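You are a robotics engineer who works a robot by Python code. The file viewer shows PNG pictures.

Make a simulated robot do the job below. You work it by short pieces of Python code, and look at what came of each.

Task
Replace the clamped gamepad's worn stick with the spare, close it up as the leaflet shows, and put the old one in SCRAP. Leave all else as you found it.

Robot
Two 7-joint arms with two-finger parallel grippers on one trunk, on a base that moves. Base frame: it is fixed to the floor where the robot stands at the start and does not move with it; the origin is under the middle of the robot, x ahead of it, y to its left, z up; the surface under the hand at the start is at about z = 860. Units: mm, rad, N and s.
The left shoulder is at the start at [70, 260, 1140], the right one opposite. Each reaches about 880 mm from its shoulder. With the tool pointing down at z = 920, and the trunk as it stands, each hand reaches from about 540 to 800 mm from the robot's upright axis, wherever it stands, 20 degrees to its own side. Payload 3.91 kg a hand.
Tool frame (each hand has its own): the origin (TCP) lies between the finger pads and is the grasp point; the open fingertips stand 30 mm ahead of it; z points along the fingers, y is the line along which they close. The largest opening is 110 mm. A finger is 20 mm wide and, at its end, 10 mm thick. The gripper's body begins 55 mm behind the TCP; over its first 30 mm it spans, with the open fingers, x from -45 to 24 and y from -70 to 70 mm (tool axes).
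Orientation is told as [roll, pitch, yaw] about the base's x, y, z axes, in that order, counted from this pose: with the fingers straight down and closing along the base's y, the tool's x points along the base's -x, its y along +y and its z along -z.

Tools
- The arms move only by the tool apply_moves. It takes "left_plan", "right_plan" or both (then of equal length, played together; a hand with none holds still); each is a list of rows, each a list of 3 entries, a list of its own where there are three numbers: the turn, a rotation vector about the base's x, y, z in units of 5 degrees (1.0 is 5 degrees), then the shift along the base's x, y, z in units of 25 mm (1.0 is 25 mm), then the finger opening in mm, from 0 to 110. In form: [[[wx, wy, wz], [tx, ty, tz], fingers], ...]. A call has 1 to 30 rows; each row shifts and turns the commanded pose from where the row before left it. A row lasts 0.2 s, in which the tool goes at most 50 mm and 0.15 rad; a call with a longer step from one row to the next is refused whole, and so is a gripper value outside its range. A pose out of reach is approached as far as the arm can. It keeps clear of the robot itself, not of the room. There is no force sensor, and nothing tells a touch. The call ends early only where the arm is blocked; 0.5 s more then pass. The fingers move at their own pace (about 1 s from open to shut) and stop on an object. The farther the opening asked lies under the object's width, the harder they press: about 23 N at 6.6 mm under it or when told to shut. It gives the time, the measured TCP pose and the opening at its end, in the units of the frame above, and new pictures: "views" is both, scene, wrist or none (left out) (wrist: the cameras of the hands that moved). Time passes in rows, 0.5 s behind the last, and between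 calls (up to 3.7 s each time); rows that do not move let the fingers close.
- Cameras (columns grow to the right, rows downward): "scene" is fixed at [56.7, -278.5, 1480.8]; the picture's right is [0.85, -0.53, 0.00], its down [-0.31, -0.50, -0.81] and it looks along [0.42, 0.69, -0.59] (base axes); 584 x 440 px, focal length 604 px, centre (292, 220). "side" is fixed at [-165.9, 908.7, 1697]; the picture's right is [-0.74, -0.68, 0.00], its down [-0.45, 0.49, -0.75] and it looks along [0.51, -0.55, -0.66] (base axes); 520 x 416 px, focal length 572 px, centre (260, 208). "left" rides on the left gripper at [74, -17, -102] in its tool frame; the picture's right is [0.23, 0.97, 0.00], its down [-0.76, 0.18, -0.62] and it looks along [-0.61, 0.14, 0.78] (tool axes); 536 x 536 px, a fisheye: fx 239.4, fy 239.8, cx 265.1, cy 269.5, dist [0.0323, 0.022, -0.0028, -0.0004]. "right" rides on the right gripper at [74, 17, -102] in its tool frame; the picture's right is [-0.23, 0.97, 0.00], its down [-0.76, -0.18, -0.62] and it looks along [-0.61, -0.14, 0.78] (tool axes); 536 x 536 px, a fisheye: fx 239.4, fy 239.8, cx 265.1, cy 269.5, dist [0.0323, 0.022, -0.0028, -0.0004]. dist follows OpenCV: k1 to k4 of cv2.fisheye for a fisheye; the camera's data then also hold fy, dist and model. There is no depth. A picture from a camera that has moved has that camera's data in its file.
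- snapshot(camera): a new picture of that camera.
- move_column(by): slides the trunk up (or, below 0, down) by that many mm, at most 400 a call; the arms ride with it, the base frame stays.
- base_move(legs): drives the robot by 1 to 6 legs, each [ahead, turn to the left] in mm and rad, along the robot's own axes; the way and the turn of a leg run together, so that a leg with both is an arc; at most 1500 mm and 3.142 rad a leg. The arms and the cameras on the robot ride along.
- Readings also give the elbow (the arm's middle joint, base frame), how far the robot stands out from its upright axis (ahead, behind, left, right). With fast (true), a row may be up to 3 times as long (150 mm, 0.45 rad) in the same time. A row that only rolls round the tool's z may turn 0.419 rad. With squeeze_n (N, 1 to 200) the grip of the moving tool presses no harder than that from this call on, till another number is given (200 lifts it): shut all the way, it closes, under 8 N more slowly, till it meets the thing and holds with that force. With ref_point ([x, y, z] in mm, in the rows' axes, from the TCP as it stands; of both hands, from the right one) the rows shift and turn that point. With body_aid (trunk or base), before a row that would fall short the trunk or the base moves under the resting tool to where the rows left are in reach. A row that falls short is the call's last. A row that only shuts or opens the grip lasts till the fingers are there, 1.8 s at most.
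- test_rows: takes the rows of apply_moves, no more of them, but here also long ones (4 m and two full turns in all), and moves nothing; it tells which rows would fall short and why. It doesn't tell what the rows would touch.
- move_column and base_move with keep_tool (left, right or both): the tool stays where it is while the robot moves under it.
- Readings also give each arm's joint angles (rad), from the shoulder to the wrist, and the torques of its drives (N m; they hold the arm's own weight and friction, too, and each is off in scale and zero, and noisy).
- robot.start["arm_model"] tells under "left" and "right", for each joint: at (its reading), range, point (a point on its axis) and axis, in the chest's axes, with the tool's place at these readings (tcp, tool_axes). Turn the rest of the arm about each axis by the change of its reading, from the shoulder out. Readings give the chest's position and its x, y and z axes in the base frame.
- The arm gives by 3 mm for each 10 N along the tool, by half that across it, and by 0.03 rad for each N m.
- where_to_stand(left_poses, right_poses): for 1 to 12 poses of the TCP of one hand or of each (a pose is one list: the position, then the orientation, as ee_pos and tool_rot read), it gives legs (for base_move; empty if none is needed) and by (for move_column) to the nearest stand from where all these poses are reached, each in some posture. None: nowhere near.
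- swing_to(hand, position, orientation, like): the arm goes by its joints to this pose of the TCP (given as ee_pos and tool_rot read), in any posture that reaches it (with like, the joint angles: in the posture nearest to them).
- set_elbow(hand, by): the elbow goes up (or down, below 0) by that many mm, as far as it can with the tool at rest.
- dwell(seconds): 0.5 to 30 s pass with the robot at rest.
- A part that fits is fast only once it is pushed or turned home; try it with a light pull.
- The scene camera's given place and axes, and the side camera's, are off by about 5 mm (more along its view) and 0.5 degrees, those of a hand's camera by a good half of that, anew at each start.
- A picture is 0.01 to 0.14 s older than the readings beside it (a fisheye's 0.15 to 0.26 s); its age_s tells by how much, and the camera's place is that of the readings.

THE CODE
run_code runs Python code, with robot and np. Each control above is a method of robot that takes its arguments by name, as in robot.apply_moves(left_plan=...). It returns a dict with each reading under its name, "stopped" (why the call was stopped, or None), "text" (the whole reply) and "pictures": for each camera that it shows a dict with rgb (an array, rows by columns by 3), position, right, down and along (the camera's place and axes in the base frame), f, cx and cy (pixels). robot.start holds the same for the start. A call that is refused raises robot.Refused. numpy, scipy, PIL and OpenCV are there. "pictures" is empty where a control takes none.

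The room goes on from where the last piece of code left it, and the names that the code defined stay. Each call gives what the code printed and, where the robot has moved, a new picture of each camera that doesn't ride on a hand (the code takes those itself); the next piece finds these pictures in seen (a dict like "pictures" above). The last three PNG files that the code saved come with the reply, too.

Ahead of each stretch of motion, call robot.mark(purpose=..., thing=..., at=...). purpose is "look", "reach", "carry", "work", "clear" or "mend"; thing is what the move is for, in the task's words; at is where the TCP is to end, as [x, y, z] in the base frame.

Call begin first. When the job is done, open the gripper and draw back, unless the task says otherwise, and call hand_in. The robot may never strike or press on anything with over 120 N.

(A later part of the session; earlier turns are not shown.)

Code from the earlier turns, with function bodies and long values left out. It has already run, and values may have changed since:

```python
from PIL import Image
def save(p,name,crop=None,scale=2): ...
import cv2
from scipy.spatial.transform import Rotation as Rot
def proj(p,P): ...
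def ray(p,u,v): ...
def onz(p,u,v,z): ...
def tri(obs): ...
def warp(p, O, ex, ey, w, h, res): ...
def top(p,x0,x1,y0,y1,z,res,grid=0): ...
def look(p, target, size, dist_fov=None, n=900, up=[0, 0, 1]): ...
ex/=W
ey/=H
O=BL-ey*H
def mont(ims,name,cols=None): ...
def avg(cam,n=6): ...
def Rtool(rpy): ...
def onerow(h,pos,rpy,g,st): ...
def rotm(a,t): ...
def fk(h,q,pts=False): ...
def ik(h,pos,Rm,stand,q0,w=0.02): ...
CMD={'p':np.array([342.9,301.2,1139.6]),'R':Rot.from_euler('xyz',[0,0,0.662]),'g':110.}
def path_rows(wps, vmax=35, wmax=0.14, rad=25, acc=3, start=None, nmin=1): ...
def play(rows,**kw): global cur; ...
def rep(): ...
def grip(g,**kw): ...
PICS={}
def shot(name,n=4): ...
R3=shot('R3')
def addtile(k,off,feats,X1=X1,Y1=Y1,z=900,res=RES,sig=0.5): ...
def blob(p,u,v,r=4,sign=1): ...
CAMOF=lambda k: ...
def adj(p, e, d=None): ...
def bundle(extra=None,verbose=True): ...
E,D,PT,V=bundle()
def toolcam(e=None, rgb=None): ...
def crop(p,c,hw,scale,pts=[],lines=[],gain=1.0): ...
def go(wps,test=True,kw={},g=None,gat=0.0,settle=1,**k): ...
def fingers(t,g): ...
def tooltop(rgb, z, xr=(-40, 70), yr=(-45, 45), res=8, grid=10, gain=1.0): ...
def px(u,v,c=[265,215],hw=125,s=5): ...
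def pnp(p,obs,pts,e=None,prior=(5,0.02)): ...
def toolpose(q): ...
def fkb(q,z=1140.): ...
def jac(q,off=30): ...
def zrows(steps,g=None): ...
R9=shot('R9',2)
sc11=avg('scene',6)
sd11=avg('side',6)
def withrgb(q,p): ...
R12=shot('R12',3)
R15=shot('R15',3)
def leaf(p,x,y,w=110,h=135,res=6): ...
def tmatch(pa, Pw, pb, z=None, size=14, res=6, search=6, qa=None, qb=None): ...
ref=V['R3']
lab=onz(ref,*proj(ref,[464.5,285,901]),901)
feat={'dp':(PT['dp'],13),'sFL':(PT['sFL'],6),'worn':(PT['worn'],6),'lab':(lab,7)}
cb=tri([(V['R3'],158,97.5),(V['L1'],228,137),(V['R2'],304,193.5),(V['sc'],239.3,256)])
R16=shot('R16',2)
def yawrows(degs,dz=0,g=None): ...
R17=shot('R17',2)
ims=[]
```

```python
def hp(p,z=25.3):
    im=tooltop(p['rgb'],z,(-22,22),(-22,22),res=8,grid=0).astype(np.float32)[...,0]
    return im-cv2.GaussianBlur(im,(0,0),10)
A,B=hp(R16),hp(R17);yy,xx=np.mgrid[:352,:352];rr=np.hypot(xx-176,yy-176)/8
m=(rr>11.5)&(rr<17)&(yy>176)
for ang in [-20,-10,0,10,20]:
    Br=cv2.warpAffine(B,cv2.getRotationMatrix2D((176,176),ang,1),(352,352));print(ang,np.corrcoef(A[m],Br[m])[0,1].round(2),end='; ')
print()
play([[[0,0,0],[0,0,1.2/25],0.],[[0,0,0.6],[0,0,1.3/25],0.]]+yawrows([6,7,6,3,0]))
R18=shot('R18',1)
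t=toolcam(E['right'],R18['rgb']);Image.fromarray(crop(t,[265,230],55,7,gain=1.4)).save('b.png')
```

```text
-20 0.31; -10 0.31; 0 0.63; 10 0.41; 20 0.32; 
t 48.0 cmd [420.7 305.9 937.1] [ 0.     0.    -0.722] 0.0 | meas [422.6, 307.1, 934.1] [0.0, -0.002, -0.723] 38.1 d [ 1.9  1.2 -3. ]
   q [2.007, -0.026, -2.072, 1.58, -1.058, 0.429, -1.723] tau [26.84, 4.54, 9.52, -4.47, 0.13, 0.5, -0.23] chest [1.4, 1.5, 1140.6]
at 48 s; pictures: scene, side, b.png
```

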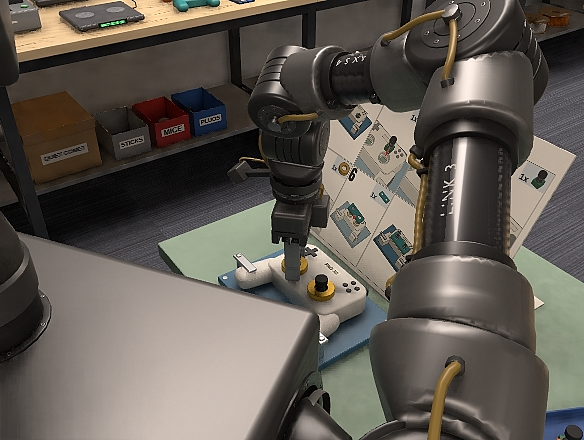

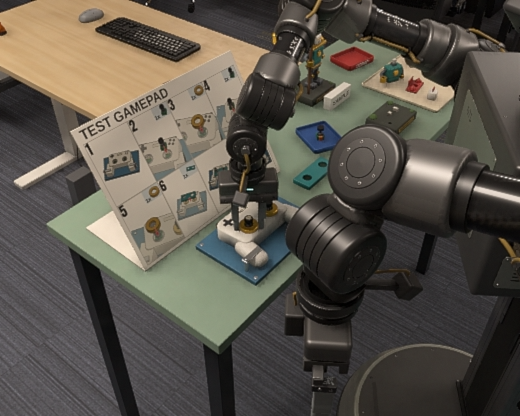

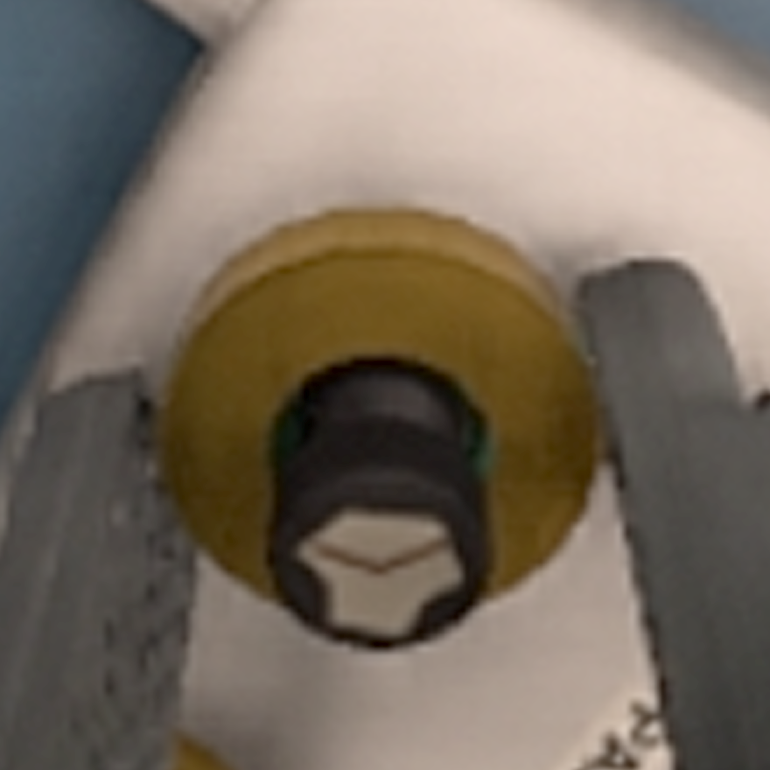

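```python
play(yawrows([3,6,8,8,8,8,6,3,0]))
R19=shot('R19',2)
t=toolcam(E['right'],R19['rgb']);Image.fromarray(crop(t,[265,230],55,7,gain=1.4)).save('b.png')
save(R19,'r.png')
```

```text
t 49.9 cmd [420.7 305.9 937.1] [0.   0.   0.15] 0.0 | meas [422.8, 307.4, 934.2] [-0.001, -0.004, 0.153] 38.1 d [ 2.1  1.5 -2.9]
   q [2.077, -0.063, -2.192, 1.602, -0.904, 0.482, -2.532] tau [25.26, 4.76, 7.99, -3.9, 0.16, 0.9, -0.21] chest [1.3, 1.7, 1140.6]
at 50 s; pictures: scene, side, b.png, r.png
```

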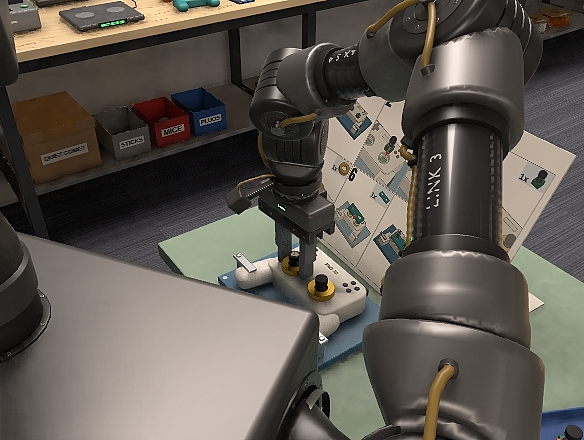

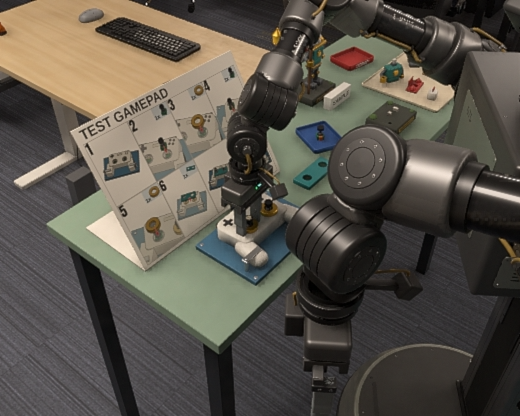

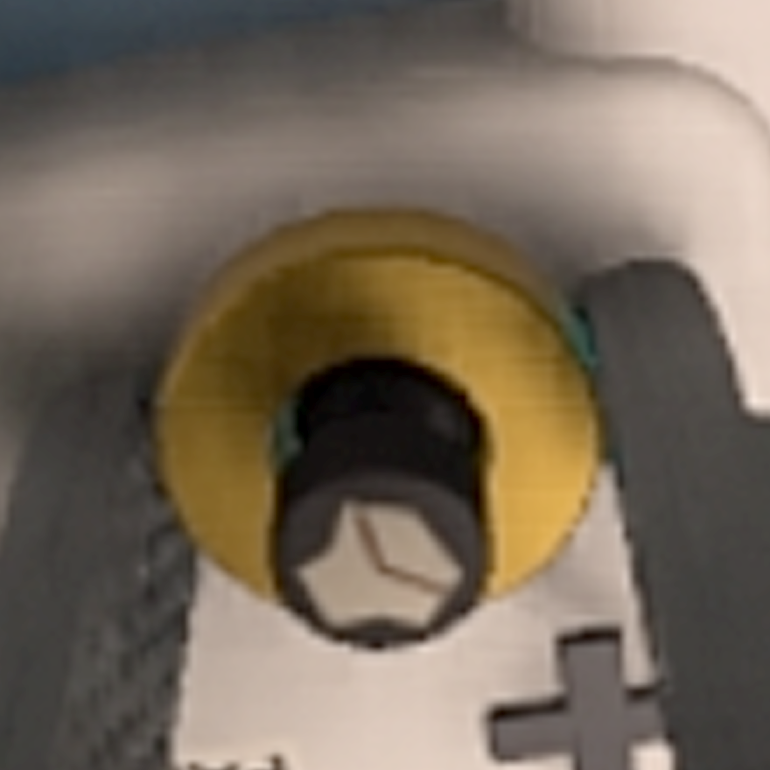

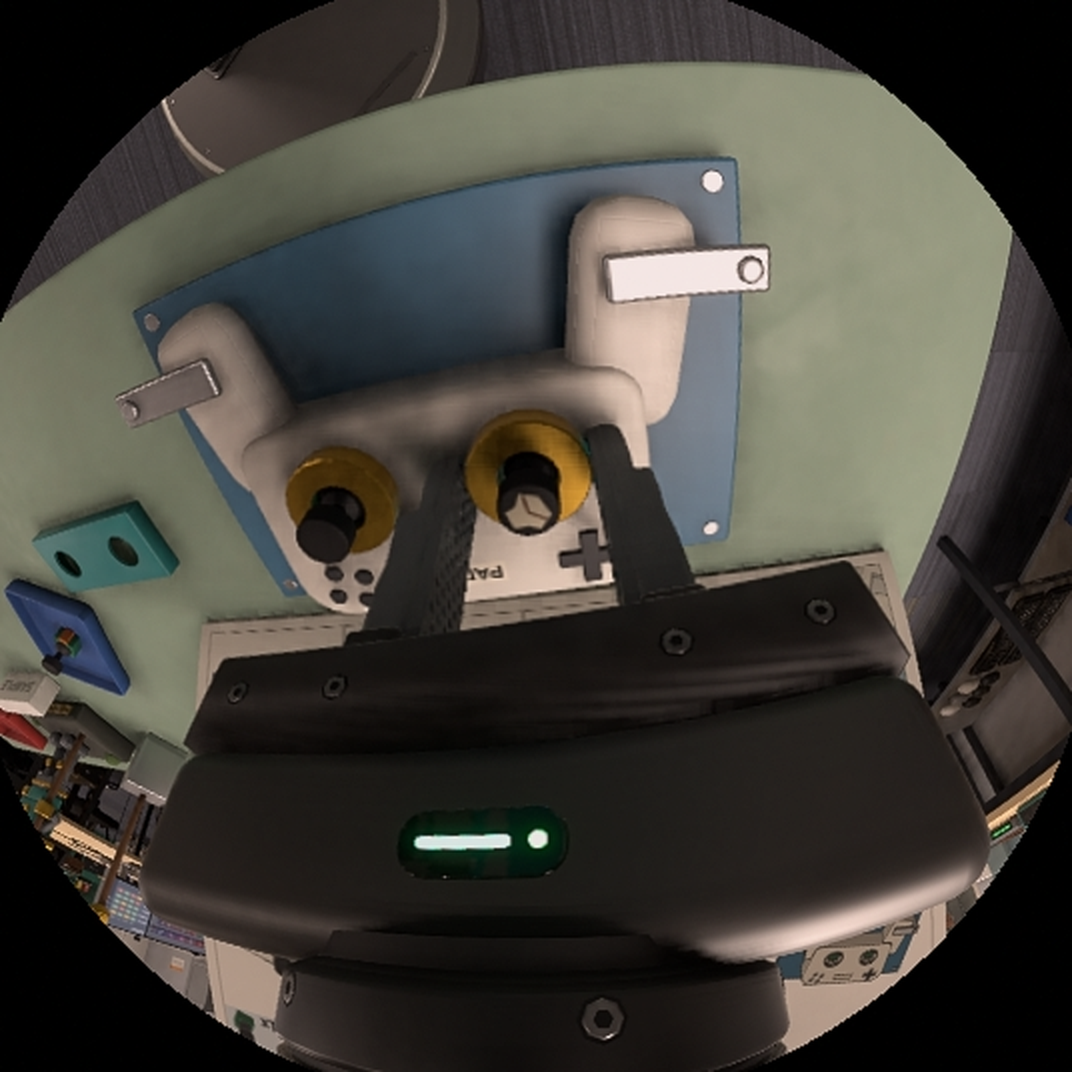

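```python
def locate(k,feats=None,verbose=True):
    p=PICS[k];q=adj(p,E['right']);o={};pts={}
    for f,(P,sz) in (feats or feat).items():
        uv0=proj(q,P)
        if not(10<uv0[0]<525 and 10<uv0[1]<300): continue
        uv,mx=tmatch(ref,P,p,size=sz,qb=q)
        if mx>0.75: o[f]=uv;pts[f]=P
    print(k,list(o),end='');q=pnp(p,o,pts,prior=(5,0.003));tp=toolpose(q)
    print('    cmd',p['cmd']['p'],'pnp',tp[0].round(1),tp[1],'meas',p['meas'][0],'fk',fkb(p['q'])[0].round(1));return q
for k in ['R16','R17','R18','R19']: locate(k)
robot.mark(purpose='work',thing="ring round the worn stick: pull it off",at=[421,306,975])
play([[[0,0,0],[0.3/25,0,1.5/25],0.]]+zrows([1.5,1.5,0]))
R20=shot('R20',1)
ims=[]
for p in [R19,R20]:
    t=toolcam(E['right'],p['rgb']);ims.append(crop(t,[265,230],55,7,gain=1.4))
mont(ims,'b.png')
```

```text
R16 ['dp', 'sFL', 'worn', 'bolt'] d [-0.1  0.2  0.3] [0.2 0.4 0.9] res [ 0.1  0.3 -0.2 -0.2  0.  -0.   0.1 -0.1]
    cmd [420.7   305.901 934.6  ] pnp [420.6 305.9 933.9] [-0.     0.001 -1.509] meas [421.2 304.8 934.2] fk [421.2 305.2 934.2]
R17 ['dp', 'sFL', 'worn', 'bolt'] d [-0.3  0.8 -0.4] [-1.2 -0.2 -5.3] res [-0.1  0.4 -0.2  0.   0.  -0.1  0.1 -0.3]
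    cmd [420.7   305.901 934.6  ] pnp [420.7 305.9 934.2] [ 0.     0.002 -1.165] meas [421.6 304.8 934.2] fk [421.8 304.7 934.1]
R18 ['sFL', 'worn', 'bolt'] d [0.7 2.6 0.7] [ -1.6  -2.1 -17.1] res [-0.4  0.5 -0.4  0.   0.6 -0.4]
    cmd [420.7   305.901 937.1  ] pnp [420.9 306.3 934.3] [-0.    -0.004 -0.742] meas [422.6 307.1 934.1] fk [421.4 305.  934.5]
R19 ['sFL', 'worn', 'lab'] d [-0.5 -1.4 -2.4] [-0.  -6.9 -9.3] res [-0.2  0.7  0.4 -0.5 -0.4  0.1]
    cmd [420.7   305.901 937.1  ] pnp [421.5 305.7 933.4] [-0.    -0.008  0.142] meas [422.8 307.4 934.2] fk [421.3 306.  935.3]
t 50.8 cmd [421.  305.9 941.6] [0.   0.   0.15] 0.0 | meas [422.2, 306.7, 936.3] [-0.007, -0.004, 0.155] 38.5 d [ 1.2  0.8 -5.3]
   q [2.08, -0.065, -2.192, 1.6, -0.908, 0.489, -2.536] tau [28.52, 6.55, 9.13, -4.87, -0.2, 0.81, -0.15] chest [0.7, 2.5, 1141.2]
at 51 s; pictures: scene, side, b.png
```

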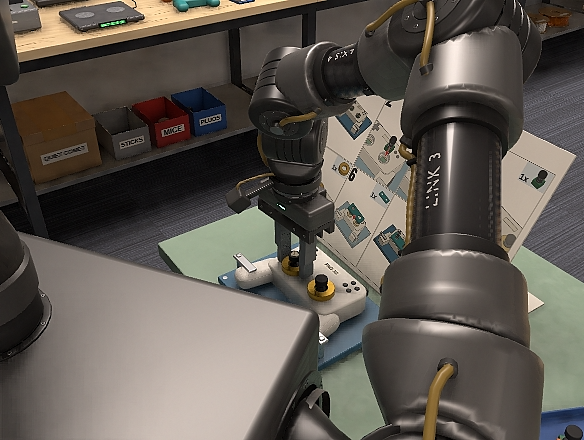

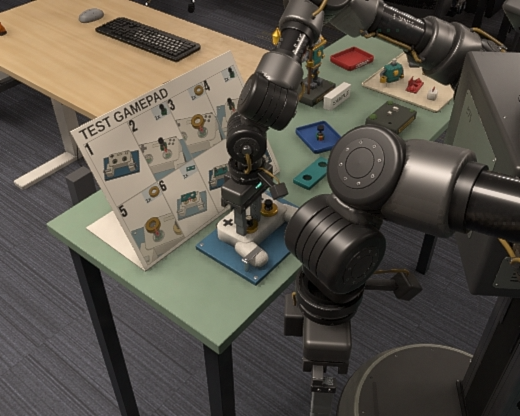

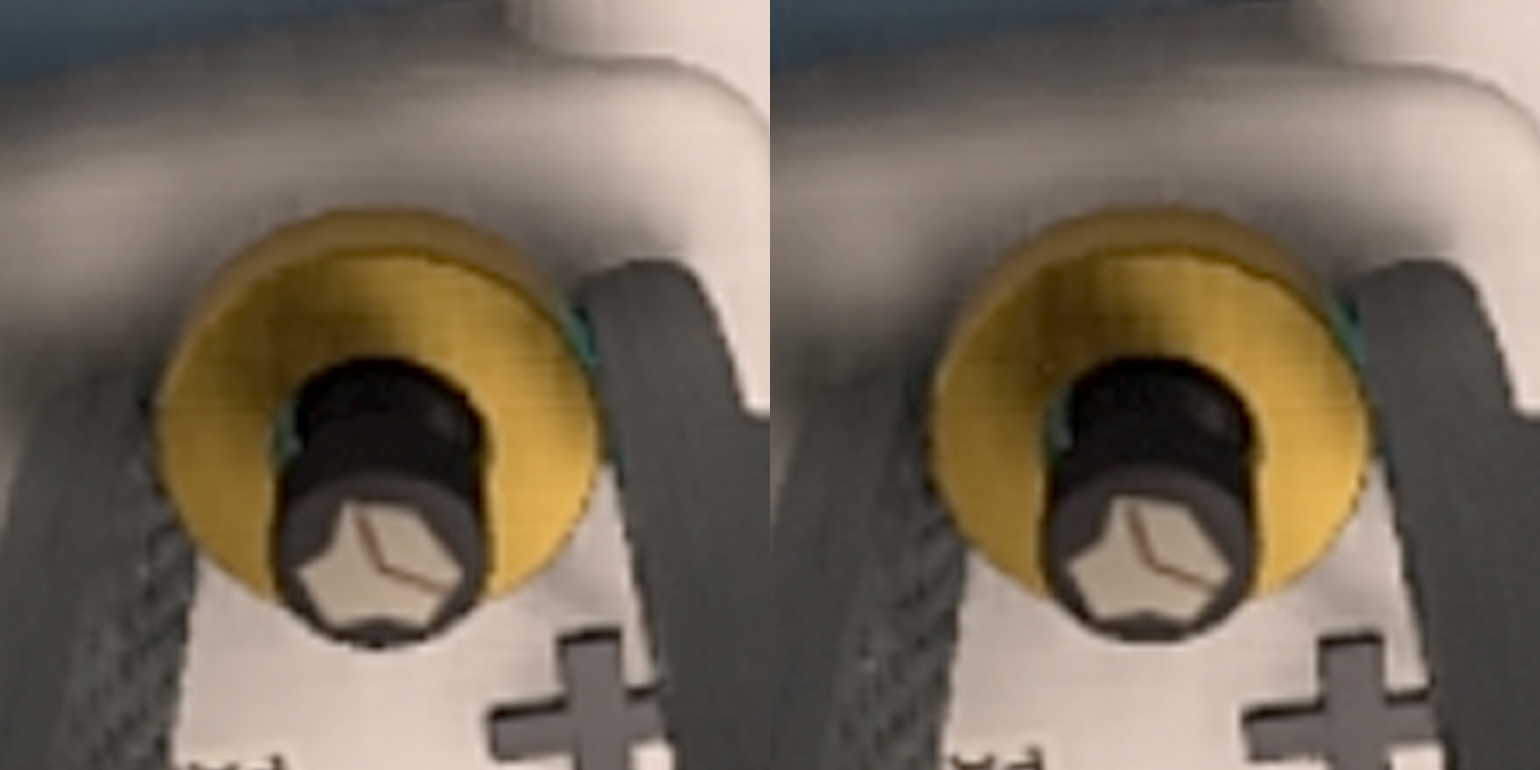

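```python
play(zrows([1,1,1,0,0]))
R21=shot('R21',1)
ims=[]
for p in [R20,R21]:
    t=toolcam(E['right'],p['rgb']);ims.append(crop(t,[265,230],55,7,gain=1.4))
mont(ims,'b.png')
```

```text
t 51.9 cmd [421.  305.9 944.6] [0.   0.   0.15] 0.0 | meas [423.0, 307.2, 940.5] [-0.005, 0.0, 0.151] 38.0 d [ 2.   1.3 -4.1]
   q [2.086, -0.063, -2.189, 1.597, -0.909, 0.499, -2.538] tau [29.16, 8.04, 8.79, -6.48, -0.43, 0.18, -0.13] chest [0.3, 2.3, 1141.3]
at 52 s; pictures: scene, side, b.png
```

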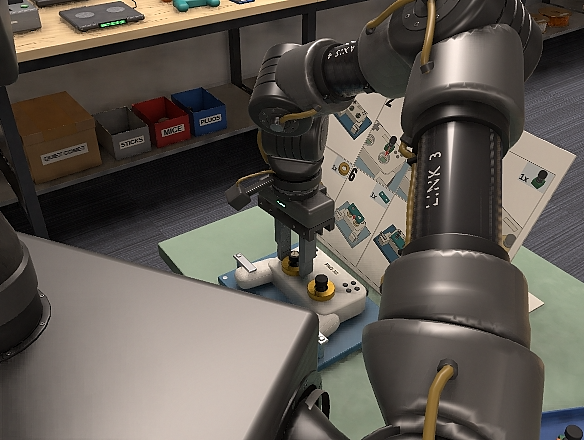

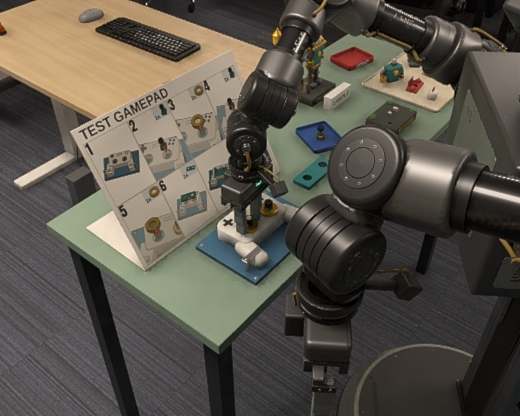

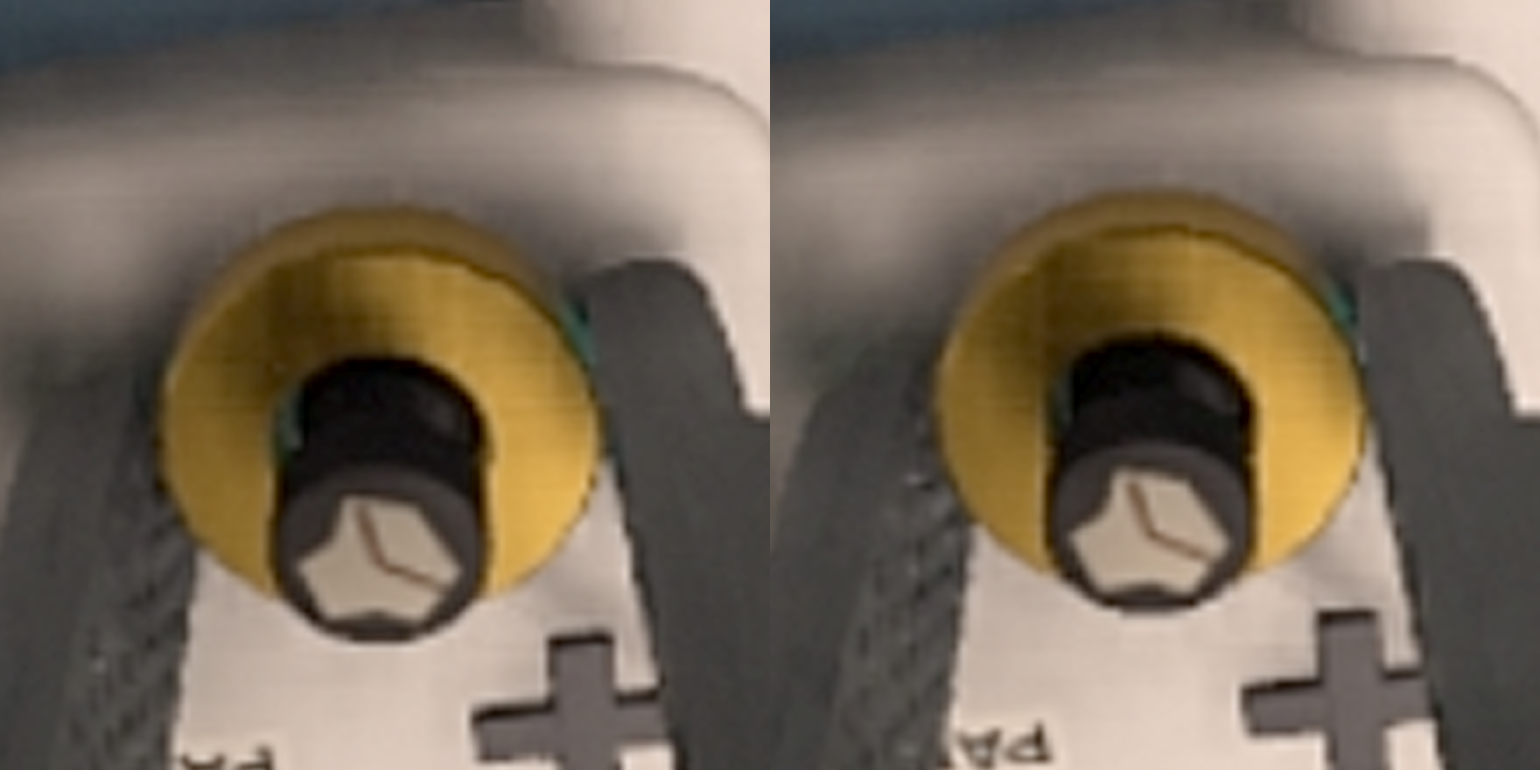

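```python
def rows_to(poses,g=None,start=None):
    s=start or CMD;p=s['p'].copy();R=s['R'];rows=[]
    for P,Rn in poses:
        rows.append([[float(x) for x in (Rn*R.inv()).as_rotvec()/np.radians(5)],[float(x) for x in (np.array(P)-p)/25],float(s['g'] if g is None else g)]);p=np.array(P,float);R=Rn
    return rows
robot.mark(purpose='mend',thing="ring: grip it again, deeper",at=[421.8,306.4,934.7])
Rz=CMD['R']
play(rows_to([([421.8,306.4,941],Rz)])+zrows([0,0,-3,-2.3,-1,0],45))
grip(0,squeeze_n=200)
R22=shot('R22',1)
robot.mark(purpose='work',thing="ring round the worn stick: rock it off",at=[421.8,306.4,945])
C0=CMD['p']+[0,0,-27]
def tiltpose(C,Rz,ax,ay,dz,off=27):
    # tilt about the tool's x and y (deg) round the point off mm under the TCP
    Rm=Rz.as_matrix();T=Rot.from_rotvec(np.radians(ax)*Rm[:,0]+np.radians(ay)*Rm[:,1])
    return C+[0,0,dz]+T.apply([0,0,off]),T*Rz
seq=[(0,0,2),(0,0,3.8),(0,1.5,4.2),(0,3,4.6),(0,3,4.8),(0,3,4.8)]
play(rows_to([tiltpose(C0,Rz,*s) for s in seq]))
R23=shot('R23',1)
ims=[]
for p in [R22,R23]:
    t=toolcam(E['right'],p['rgb']);ims.append(crop(t,[265,230],55,7,gain=1.4))
mont(ims,'b.png')
```

```text
t 53.6 cmd [421.8 306.4 934.7] [0.   0.   0.15] 45.0 | meas [421.3, 306.3, 933.3] [-0.005, 0.0, 0.151] 45.3 d [-0.5 -0.1 -1.4]
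   q [2.073, -0.065, -2.196, 1.595, -0.906, 0.489, -2.538] tau [23.35, 5.85, 6.38, -4.26, -0.16, 0.01, -0.24] chest [0.4, 0.8, 1141.0]
t 54.9 cmd [421.8 306.4 934.7] [0.   0.   0.15] 0 | meas [423.1, 307.5, 934.2] [-0.004, 0.0, 0.151] 38.1 d [ 1.3  1.1 -0.5]
   q [2.073, -0.063, -2.194, 1.595, -0.904, 0.489, -2.538] tau [22.47, 5.52, 5.62, -3.65, -0.83, 0.45, -0.19] chest [0.2, 1.2, 1141.0]
t 56.2 cmd [423.2 306.6 939.5] [0.    0.052 0.15 ] 0.0 | meas [424.1, 308.3, 935.5] [0.001, 0.053, 0.155] 38.1 d [ 0.9  1.7 -4. ]
   q [2.061, -0.045, -2.192, 1.573, -0.892, 0.532, -2.566] tau [27.71, 6.88, 7.95, -6.05, -0.71, 0.4, -0.19] chest [1.2, 0.7, 1140.3]
at 56 s; pictures: scene, side, b.png
```

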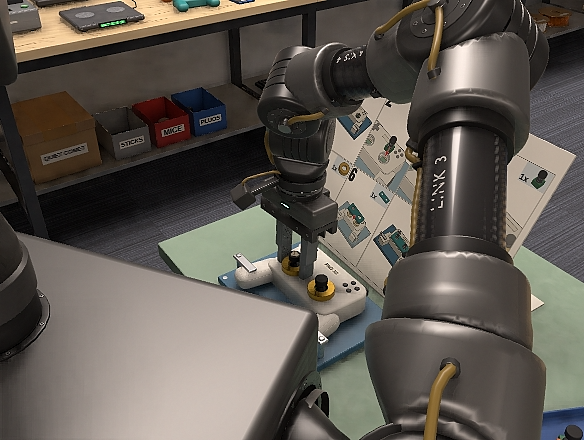

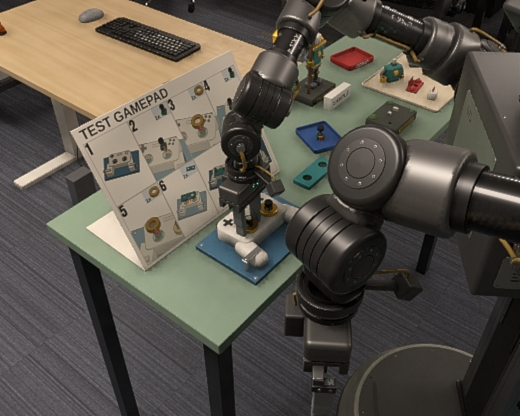

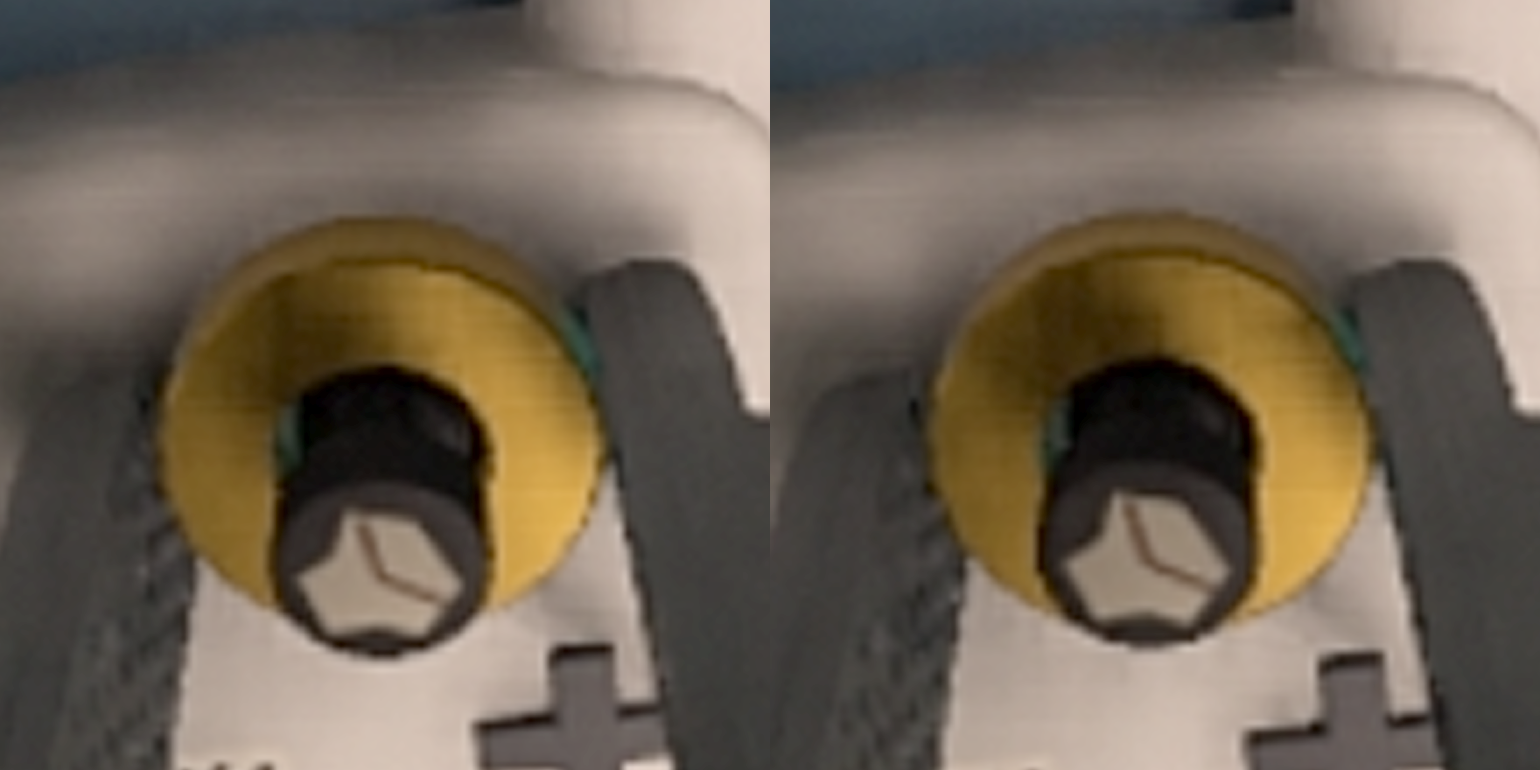

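```python
R24=shot('R24',8);sc24=avg('scene',8);sd24=avg('side',8)
t=toolcam(E['right'],R24['rgb'])
mont([crop(t,[265,230],40,9,gain=1.8),crop(t,[170,250],40,9,gain=1.8),crop(sc24,[297,267],24,15,gain=1.3),crop(sc11,[297,267],24,15,gain=1.3)],'a.png',2)
print(R24['rgb'][215:228,290:299,:].astype(int)[...,1]-R24['rgb'][215:228,290:299,0])
```

```text
[[ -6  -5  -5  -4  -4  -4  -3  -4  -4]
 [ -4  -4  -3  -3  -3  -4  -4  -4  -3]
 [ -3  -2  -2  -2  -3  -4  -3  -4  -3]
 [  0   1   0  -1  -2  -4  -4  -4  -4]
 [  2   4   4   3  -1  -2  -3  -3  -3]
 [  4   8   9   5   1  -2  -3  -4  -4]
 [  5  12  13   9   2  -2  -3  -3  -4]
 [  1  12  16  12   4  -1  -3  -3  -3]
 [ -4  10  17  14   7   0  -3  -3  -3]
 [ -9   4  14  17   9   2  -2  -3  -4]
 [-15  -3   9  15  11   4  -1  -3  -3]
 [-19 -11   1  10  11   6   0  -3  -3]
 [-23 -17  -8   2   8   4  -1  -4  -4]]
at 56 s; pictures: a.png
```

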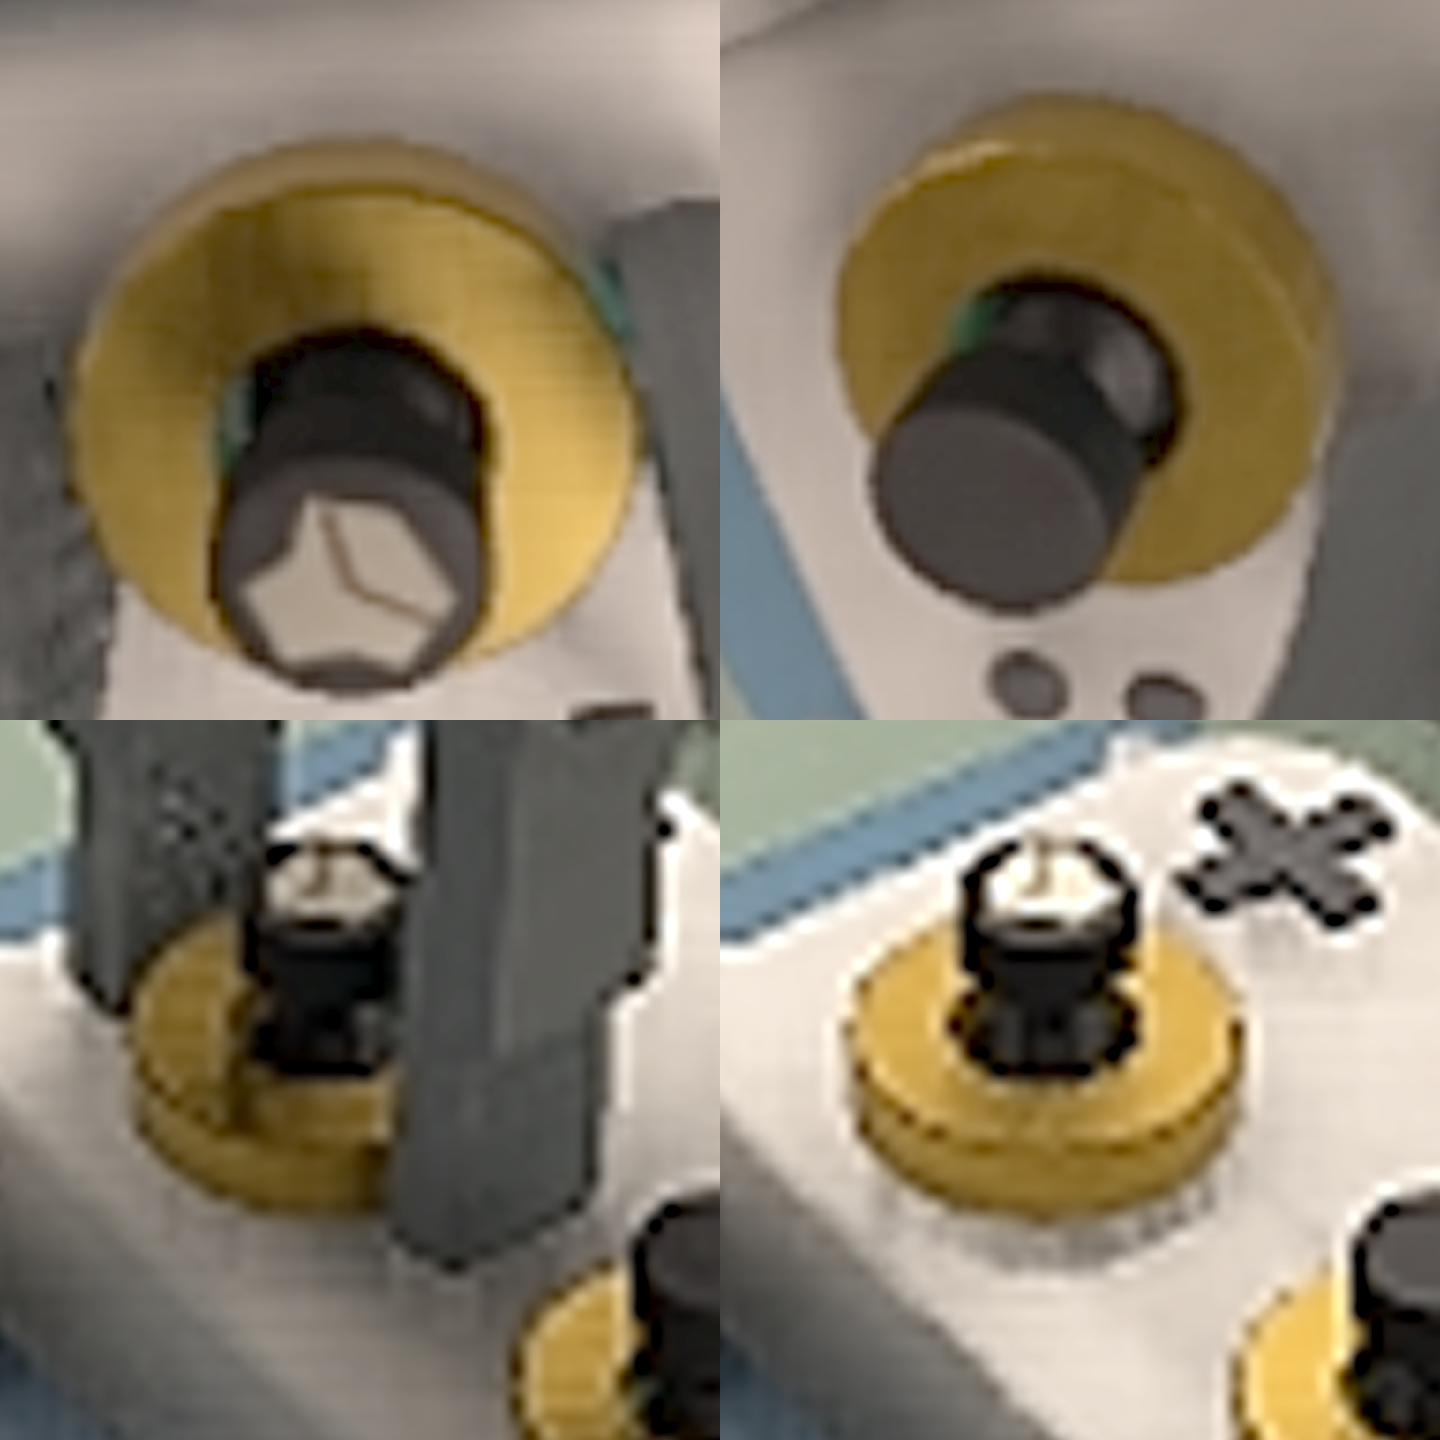

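```python
robot.mark(purpose='work',thing="ring round the worn stick: feel for a stop",at=[421,306,938])
def Ryaw(y): return Rot.from_euler('xyz',[0,0,y])
ys=0.15-np.radians(np.cumsum([4,8,8,8]))
seq=[tiltpose(C0,Rz,0,1.5,4),tiltpose(C0,Rz,0,0,3.5)]
tot=np.cumsum([5,12,18,18,18,14,10,8,7,5,0]);
for a in tot:
    f=min(1,a/95);seq.append((np.array([421.9,306.8,938.2])*(1-f)+np.array([420.9,305.9,938.2])*f,Ryaw(0.15-np.radians(a))))
rows=rows_to(seq)
# keep the shifts in the slow rows, so that the long rows only roll
sh=np.sum([r_[1] for r_ in rows[2:]],0)
for r_ in rows[2:]: r_[1]=[0.,0.,0.]
rows[2][1]=list(map(float,sh/2));rows[9][1]=list(map(float,sh/2))
print(robot.test_rows(right_plan=rows)['text'])
play(rows)
R25=shot('R25',1)
t=toolcam(E['right'],R25['rgb']);Image.fromarray(crop(t,[265,230],55,7,gain=1.4)).save('b.png')
```

```text
every row is in reach
t 59.0 cmd [420.9 305.9 938.2] [ 0.     0.    -1.857] 0.0 | meas [420.2, 306.2, 936.2] [-0.001, -0.001, -1.854] 37.6 d [-0.7  0.3 -2. ]
   q [1.913, 0.014, -1.901, 1.545, -1.253, 0.351, -0.663] tau [25.37, 5.49, 9.34, -3.42, -0.32, -0.06, -0.23] chest [-0.5, 0.8, 1139.7]
at 59 s; pictures: scene, side, b.png
```

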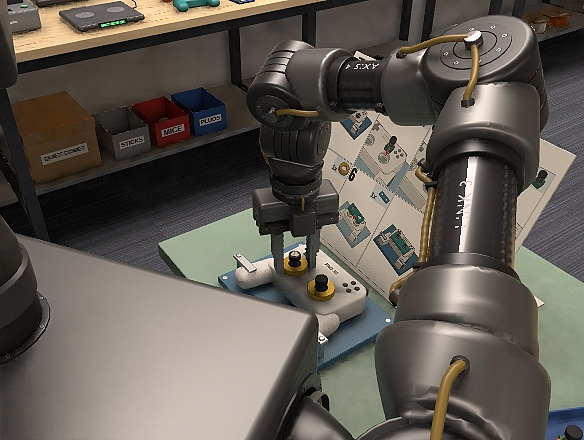

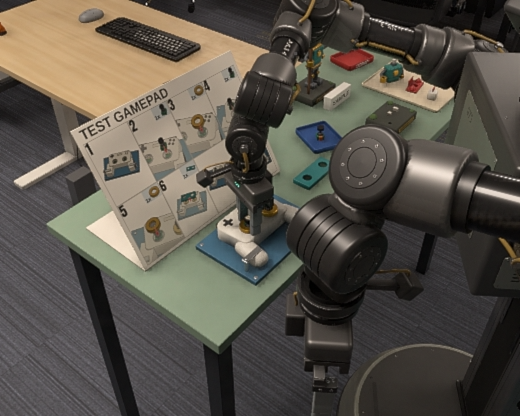

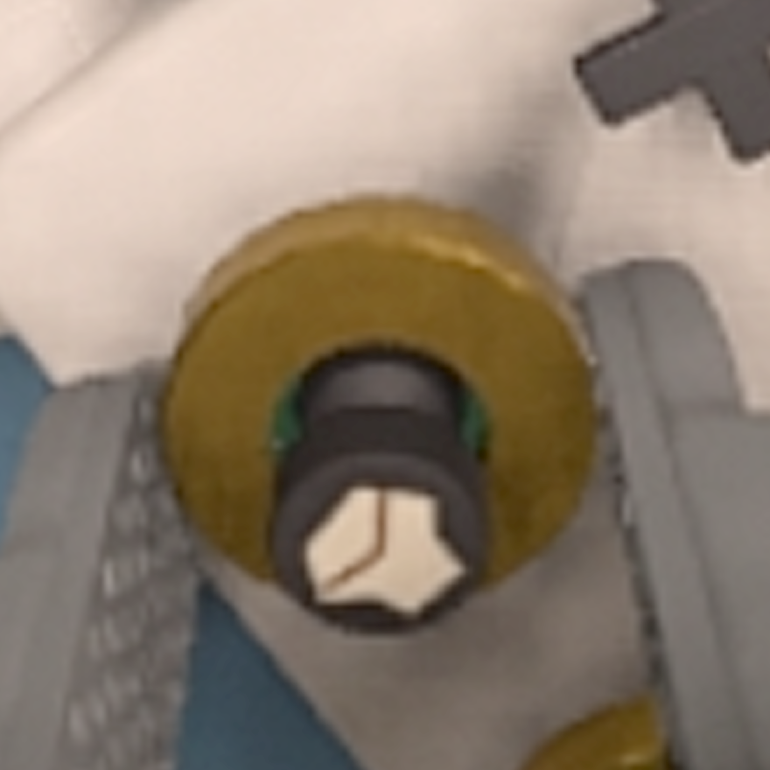

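```python
robot.mark(purpose='work',thing="ring round the worn stick: tug it off",at=[420.9,305.9,946])
play(zrows([13,-5,0,0],30))
R26=shot('R26',1)
t=toolcam(E['right'],R26['rgb']);Image.fromarray(crop(t,[265,230],55,7,gain=1.4)).save('b.png')
```

```text
t 60.4 cmd [420.9 305.9 946.2] [ 0.     0.    -1.857] 30.0 | meas [422.4, 305.3, 945.8] [-0.001, 0.0, -1.857] 30.4 d [ 1.5 -0.6 -0.4]
   q [1.97, 0.003, -1.962, 1.559, -1.185, 0.405, -0.637] tau [23.18, 4.18, 7.66, -3.97, -0.13, 0.03, -0.12] chest [-0.4, 0.2, 1138.4]
at 60 s; pictures: scene, side, b.png
```

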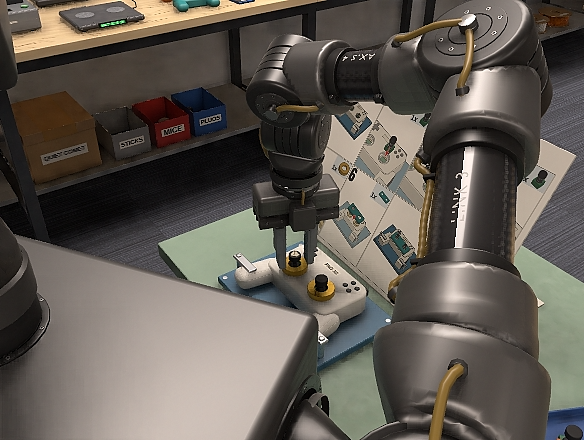

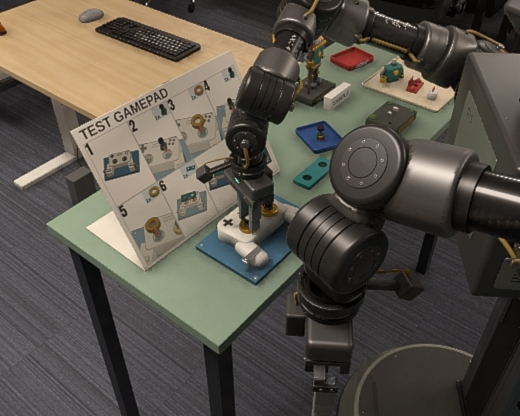

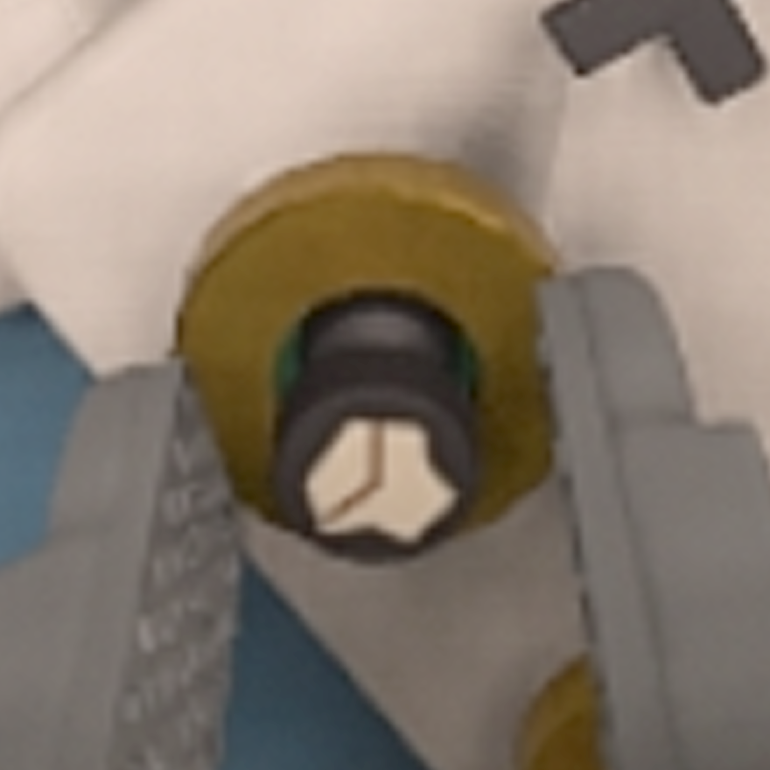

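```python
R27=shot('R27',4);save(R27,'r.png')
ims=[]
for p in [V['L1'],V['R2'],V['R1'],withrgb(V['sc'],sc11),withrgb(V['sd'],sd11)]:
    ims.append(leaf(p,5,205,100,85,5))
ims.append(leaf(adj(R27,E['right']),5,205,100,85,5))
for p in [V['R1'],withrgb(V['sc'],sc11),withrgb(V['sd'],sd11)]:
    ims.append(leaf(p,205,72,100,85,5))
mont(ims,'a.png',3)
```

```text
at 60 s; pictures: r.png, a.png
```

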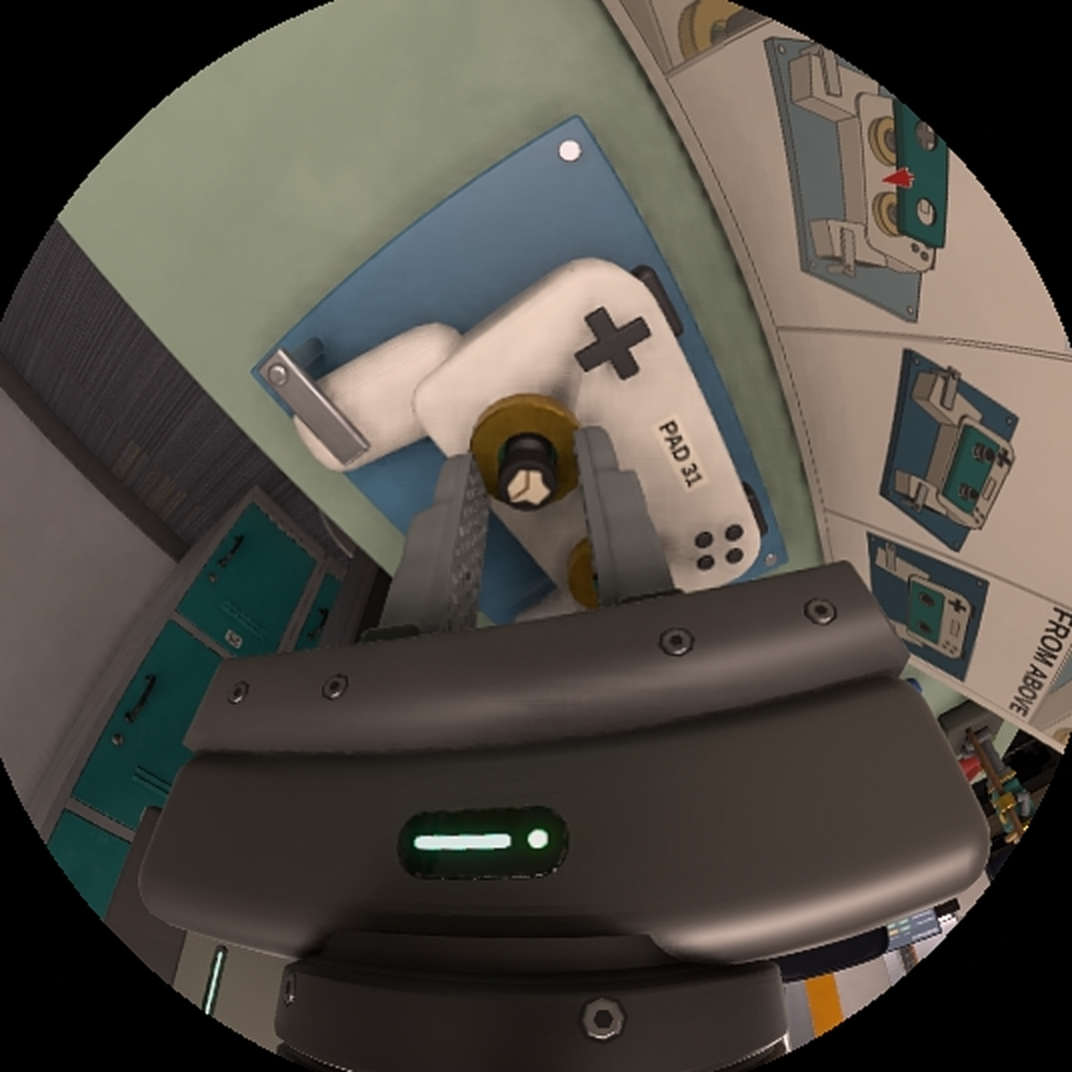

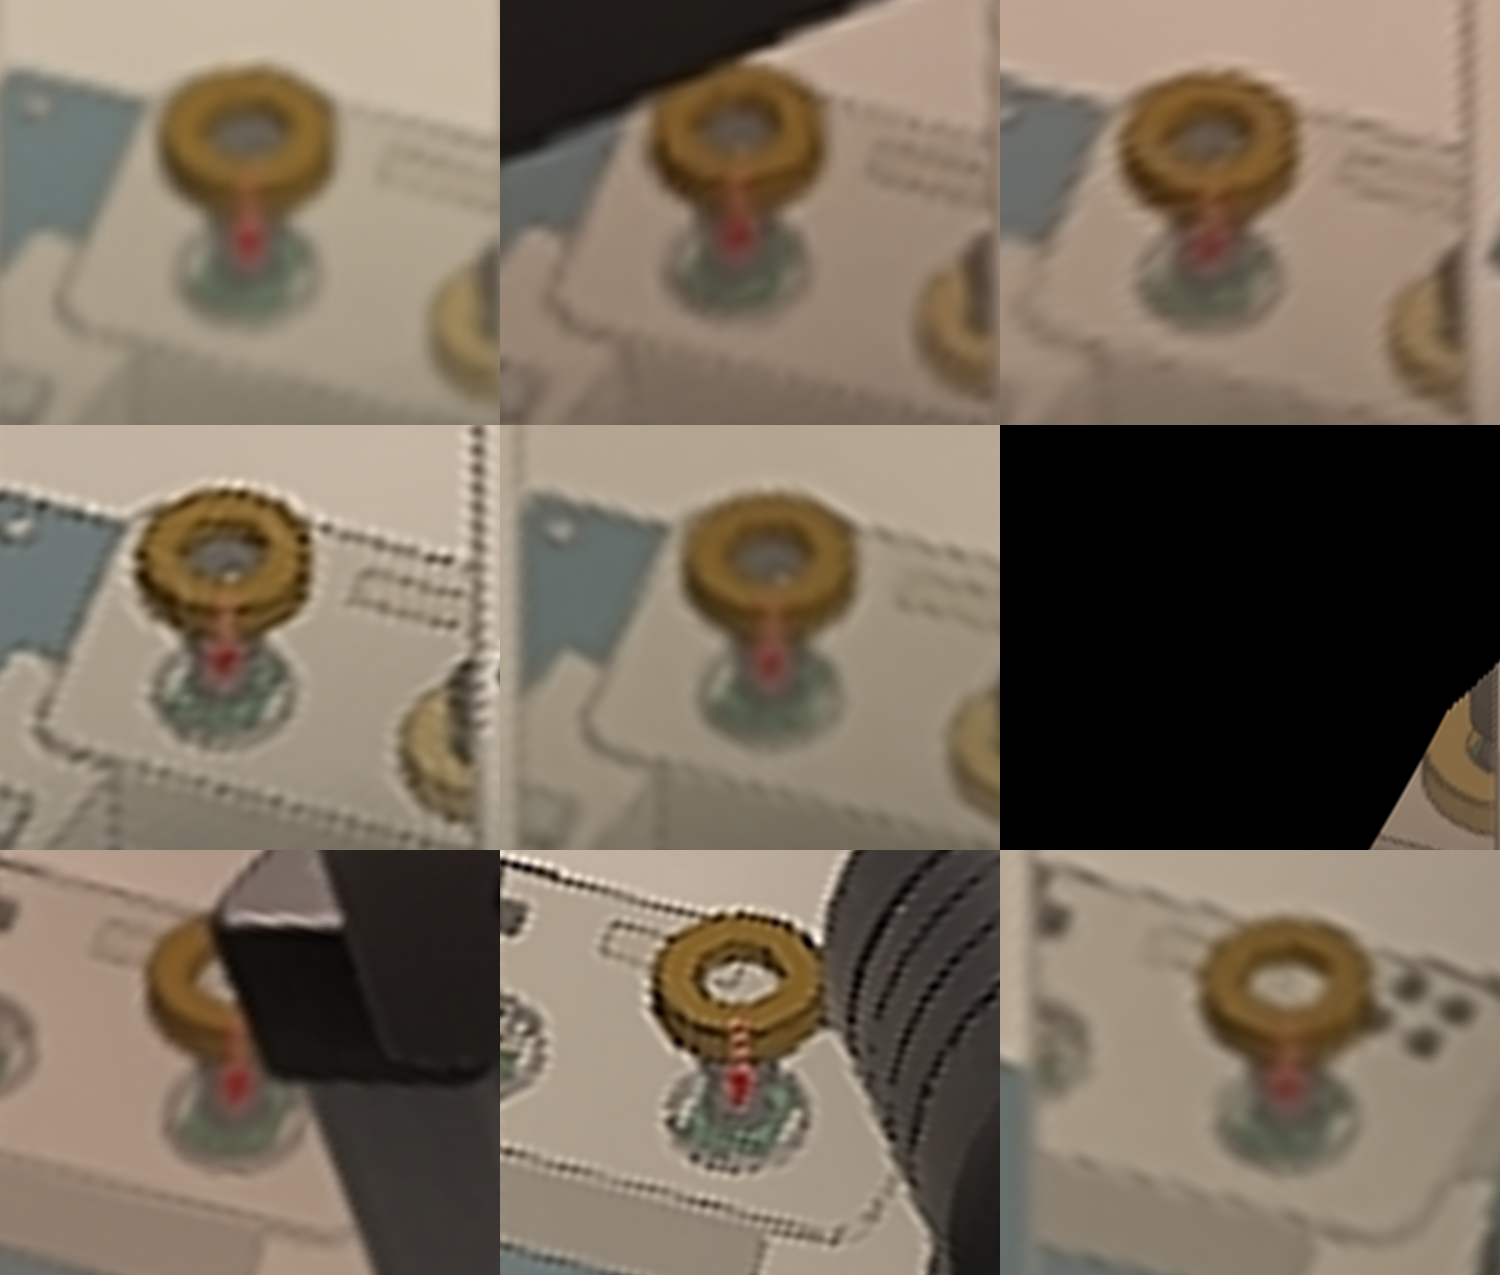

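```python
for k in ['R22','R25','R27']: locate(k)
robot.mark(purpose='mend',thing="ring round the worn stick: grip it again",at=[420.7,305.9,934.6])
rows=yawrows([-10,-20,-23,-23,-23,-23,-23,-20,-12,-5],g=45)+[[[0,0,0],[-0.2/25,0,-5/25],45.]]+zrows([-4,-2,-0.6,0],45)
print(robot.test_rows(right_plan=rows+yawrows([20]*14))['text'])
play(rows)
grip(22)
R28=shot('R28',2)
t=toolcam(E['right'],R28['rgb']);Image.fromarray(crop(t,[265,230],55,7,gain=1.4)).save('b.png');save(R28,'r.png')
```

```text
R22 ['sFL', 'worn'] d [-1.7 -2.   0.8] [-0.4  1.2  1.1] res [ 0.  -0.1 -0.   0.1]
    cmd [421.8 306.4 934.7] pnp [419.5 306.1 934.6] [-0.005  0.004  0.153] meas [423.1 307.5 934.2] fk [421.9 306.1 934.1]
R25 ['dp', 'sFL', 'worn', 'lab'] d [-0.8  1.8  0.7] [ 3.  10.7 24.4] res [-0.3  0.  -1.4  0.1  0.8  0.1  0.9 -0.2]
    cmd [420.9 305.9 938.2] pnp [420.6 306.6 936.9] [-0.013  0.003 -1.832] meas [420.2 306.2 936.2] fk [421.2 304.6 937.7]
R27 ['dp', 'sFL', 'worn', 'lab', 'bolt'] d [-0.1 -0.1  0.7] [0.9 0.4 1.8] res [-0.1  0.  -0.1 -0.2  0.2 -0.2 -0.1  0.3  0.1  0.1]
    cmd [420.9 305.9 946.2] pnp [420.6 305.4 946.1] [-0.001  0.002 -1.857] meas [422.4 305.3 945.8] fk [421.3 304.5 947. ]
every row is in reach
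t 63.4 cmd [420.7 305.9 934.6] [0.   0.   1.25] 45.0 | meas [420.7, 305.3, 935.3] [0.004, -0.001, 1.251] 45.3 d [ 0.  -0.6  0.7]
   q [1.92, 0.012, -1.92, 1.548, -1.229, 0.356, 2.519] tau [23.46, 3.76, 7.29, -3.57, -0.05, -0.04, -0.21] chest [-0.4, 0.1, 1138.7]
t 64.0 cmd [420.7 305.9 934.6] [0.   0.   1.25] 22 | meas [420.8, 305.7, 935.2] [0.004, -0.001, 1.251] 37.1 d [ 0.1 -0.2  0.6]
   q [1.92, 0.01, -1.92, 1.546, -1.229, 0.356, 2.519] tau [23.44, 4.09, 8.01, -3.27, -0.21, 0.12, -0.09] chest [-0.4, 0.1, 1138.8]
at 64 s; pictures: scene, side, b.png, r.png
```

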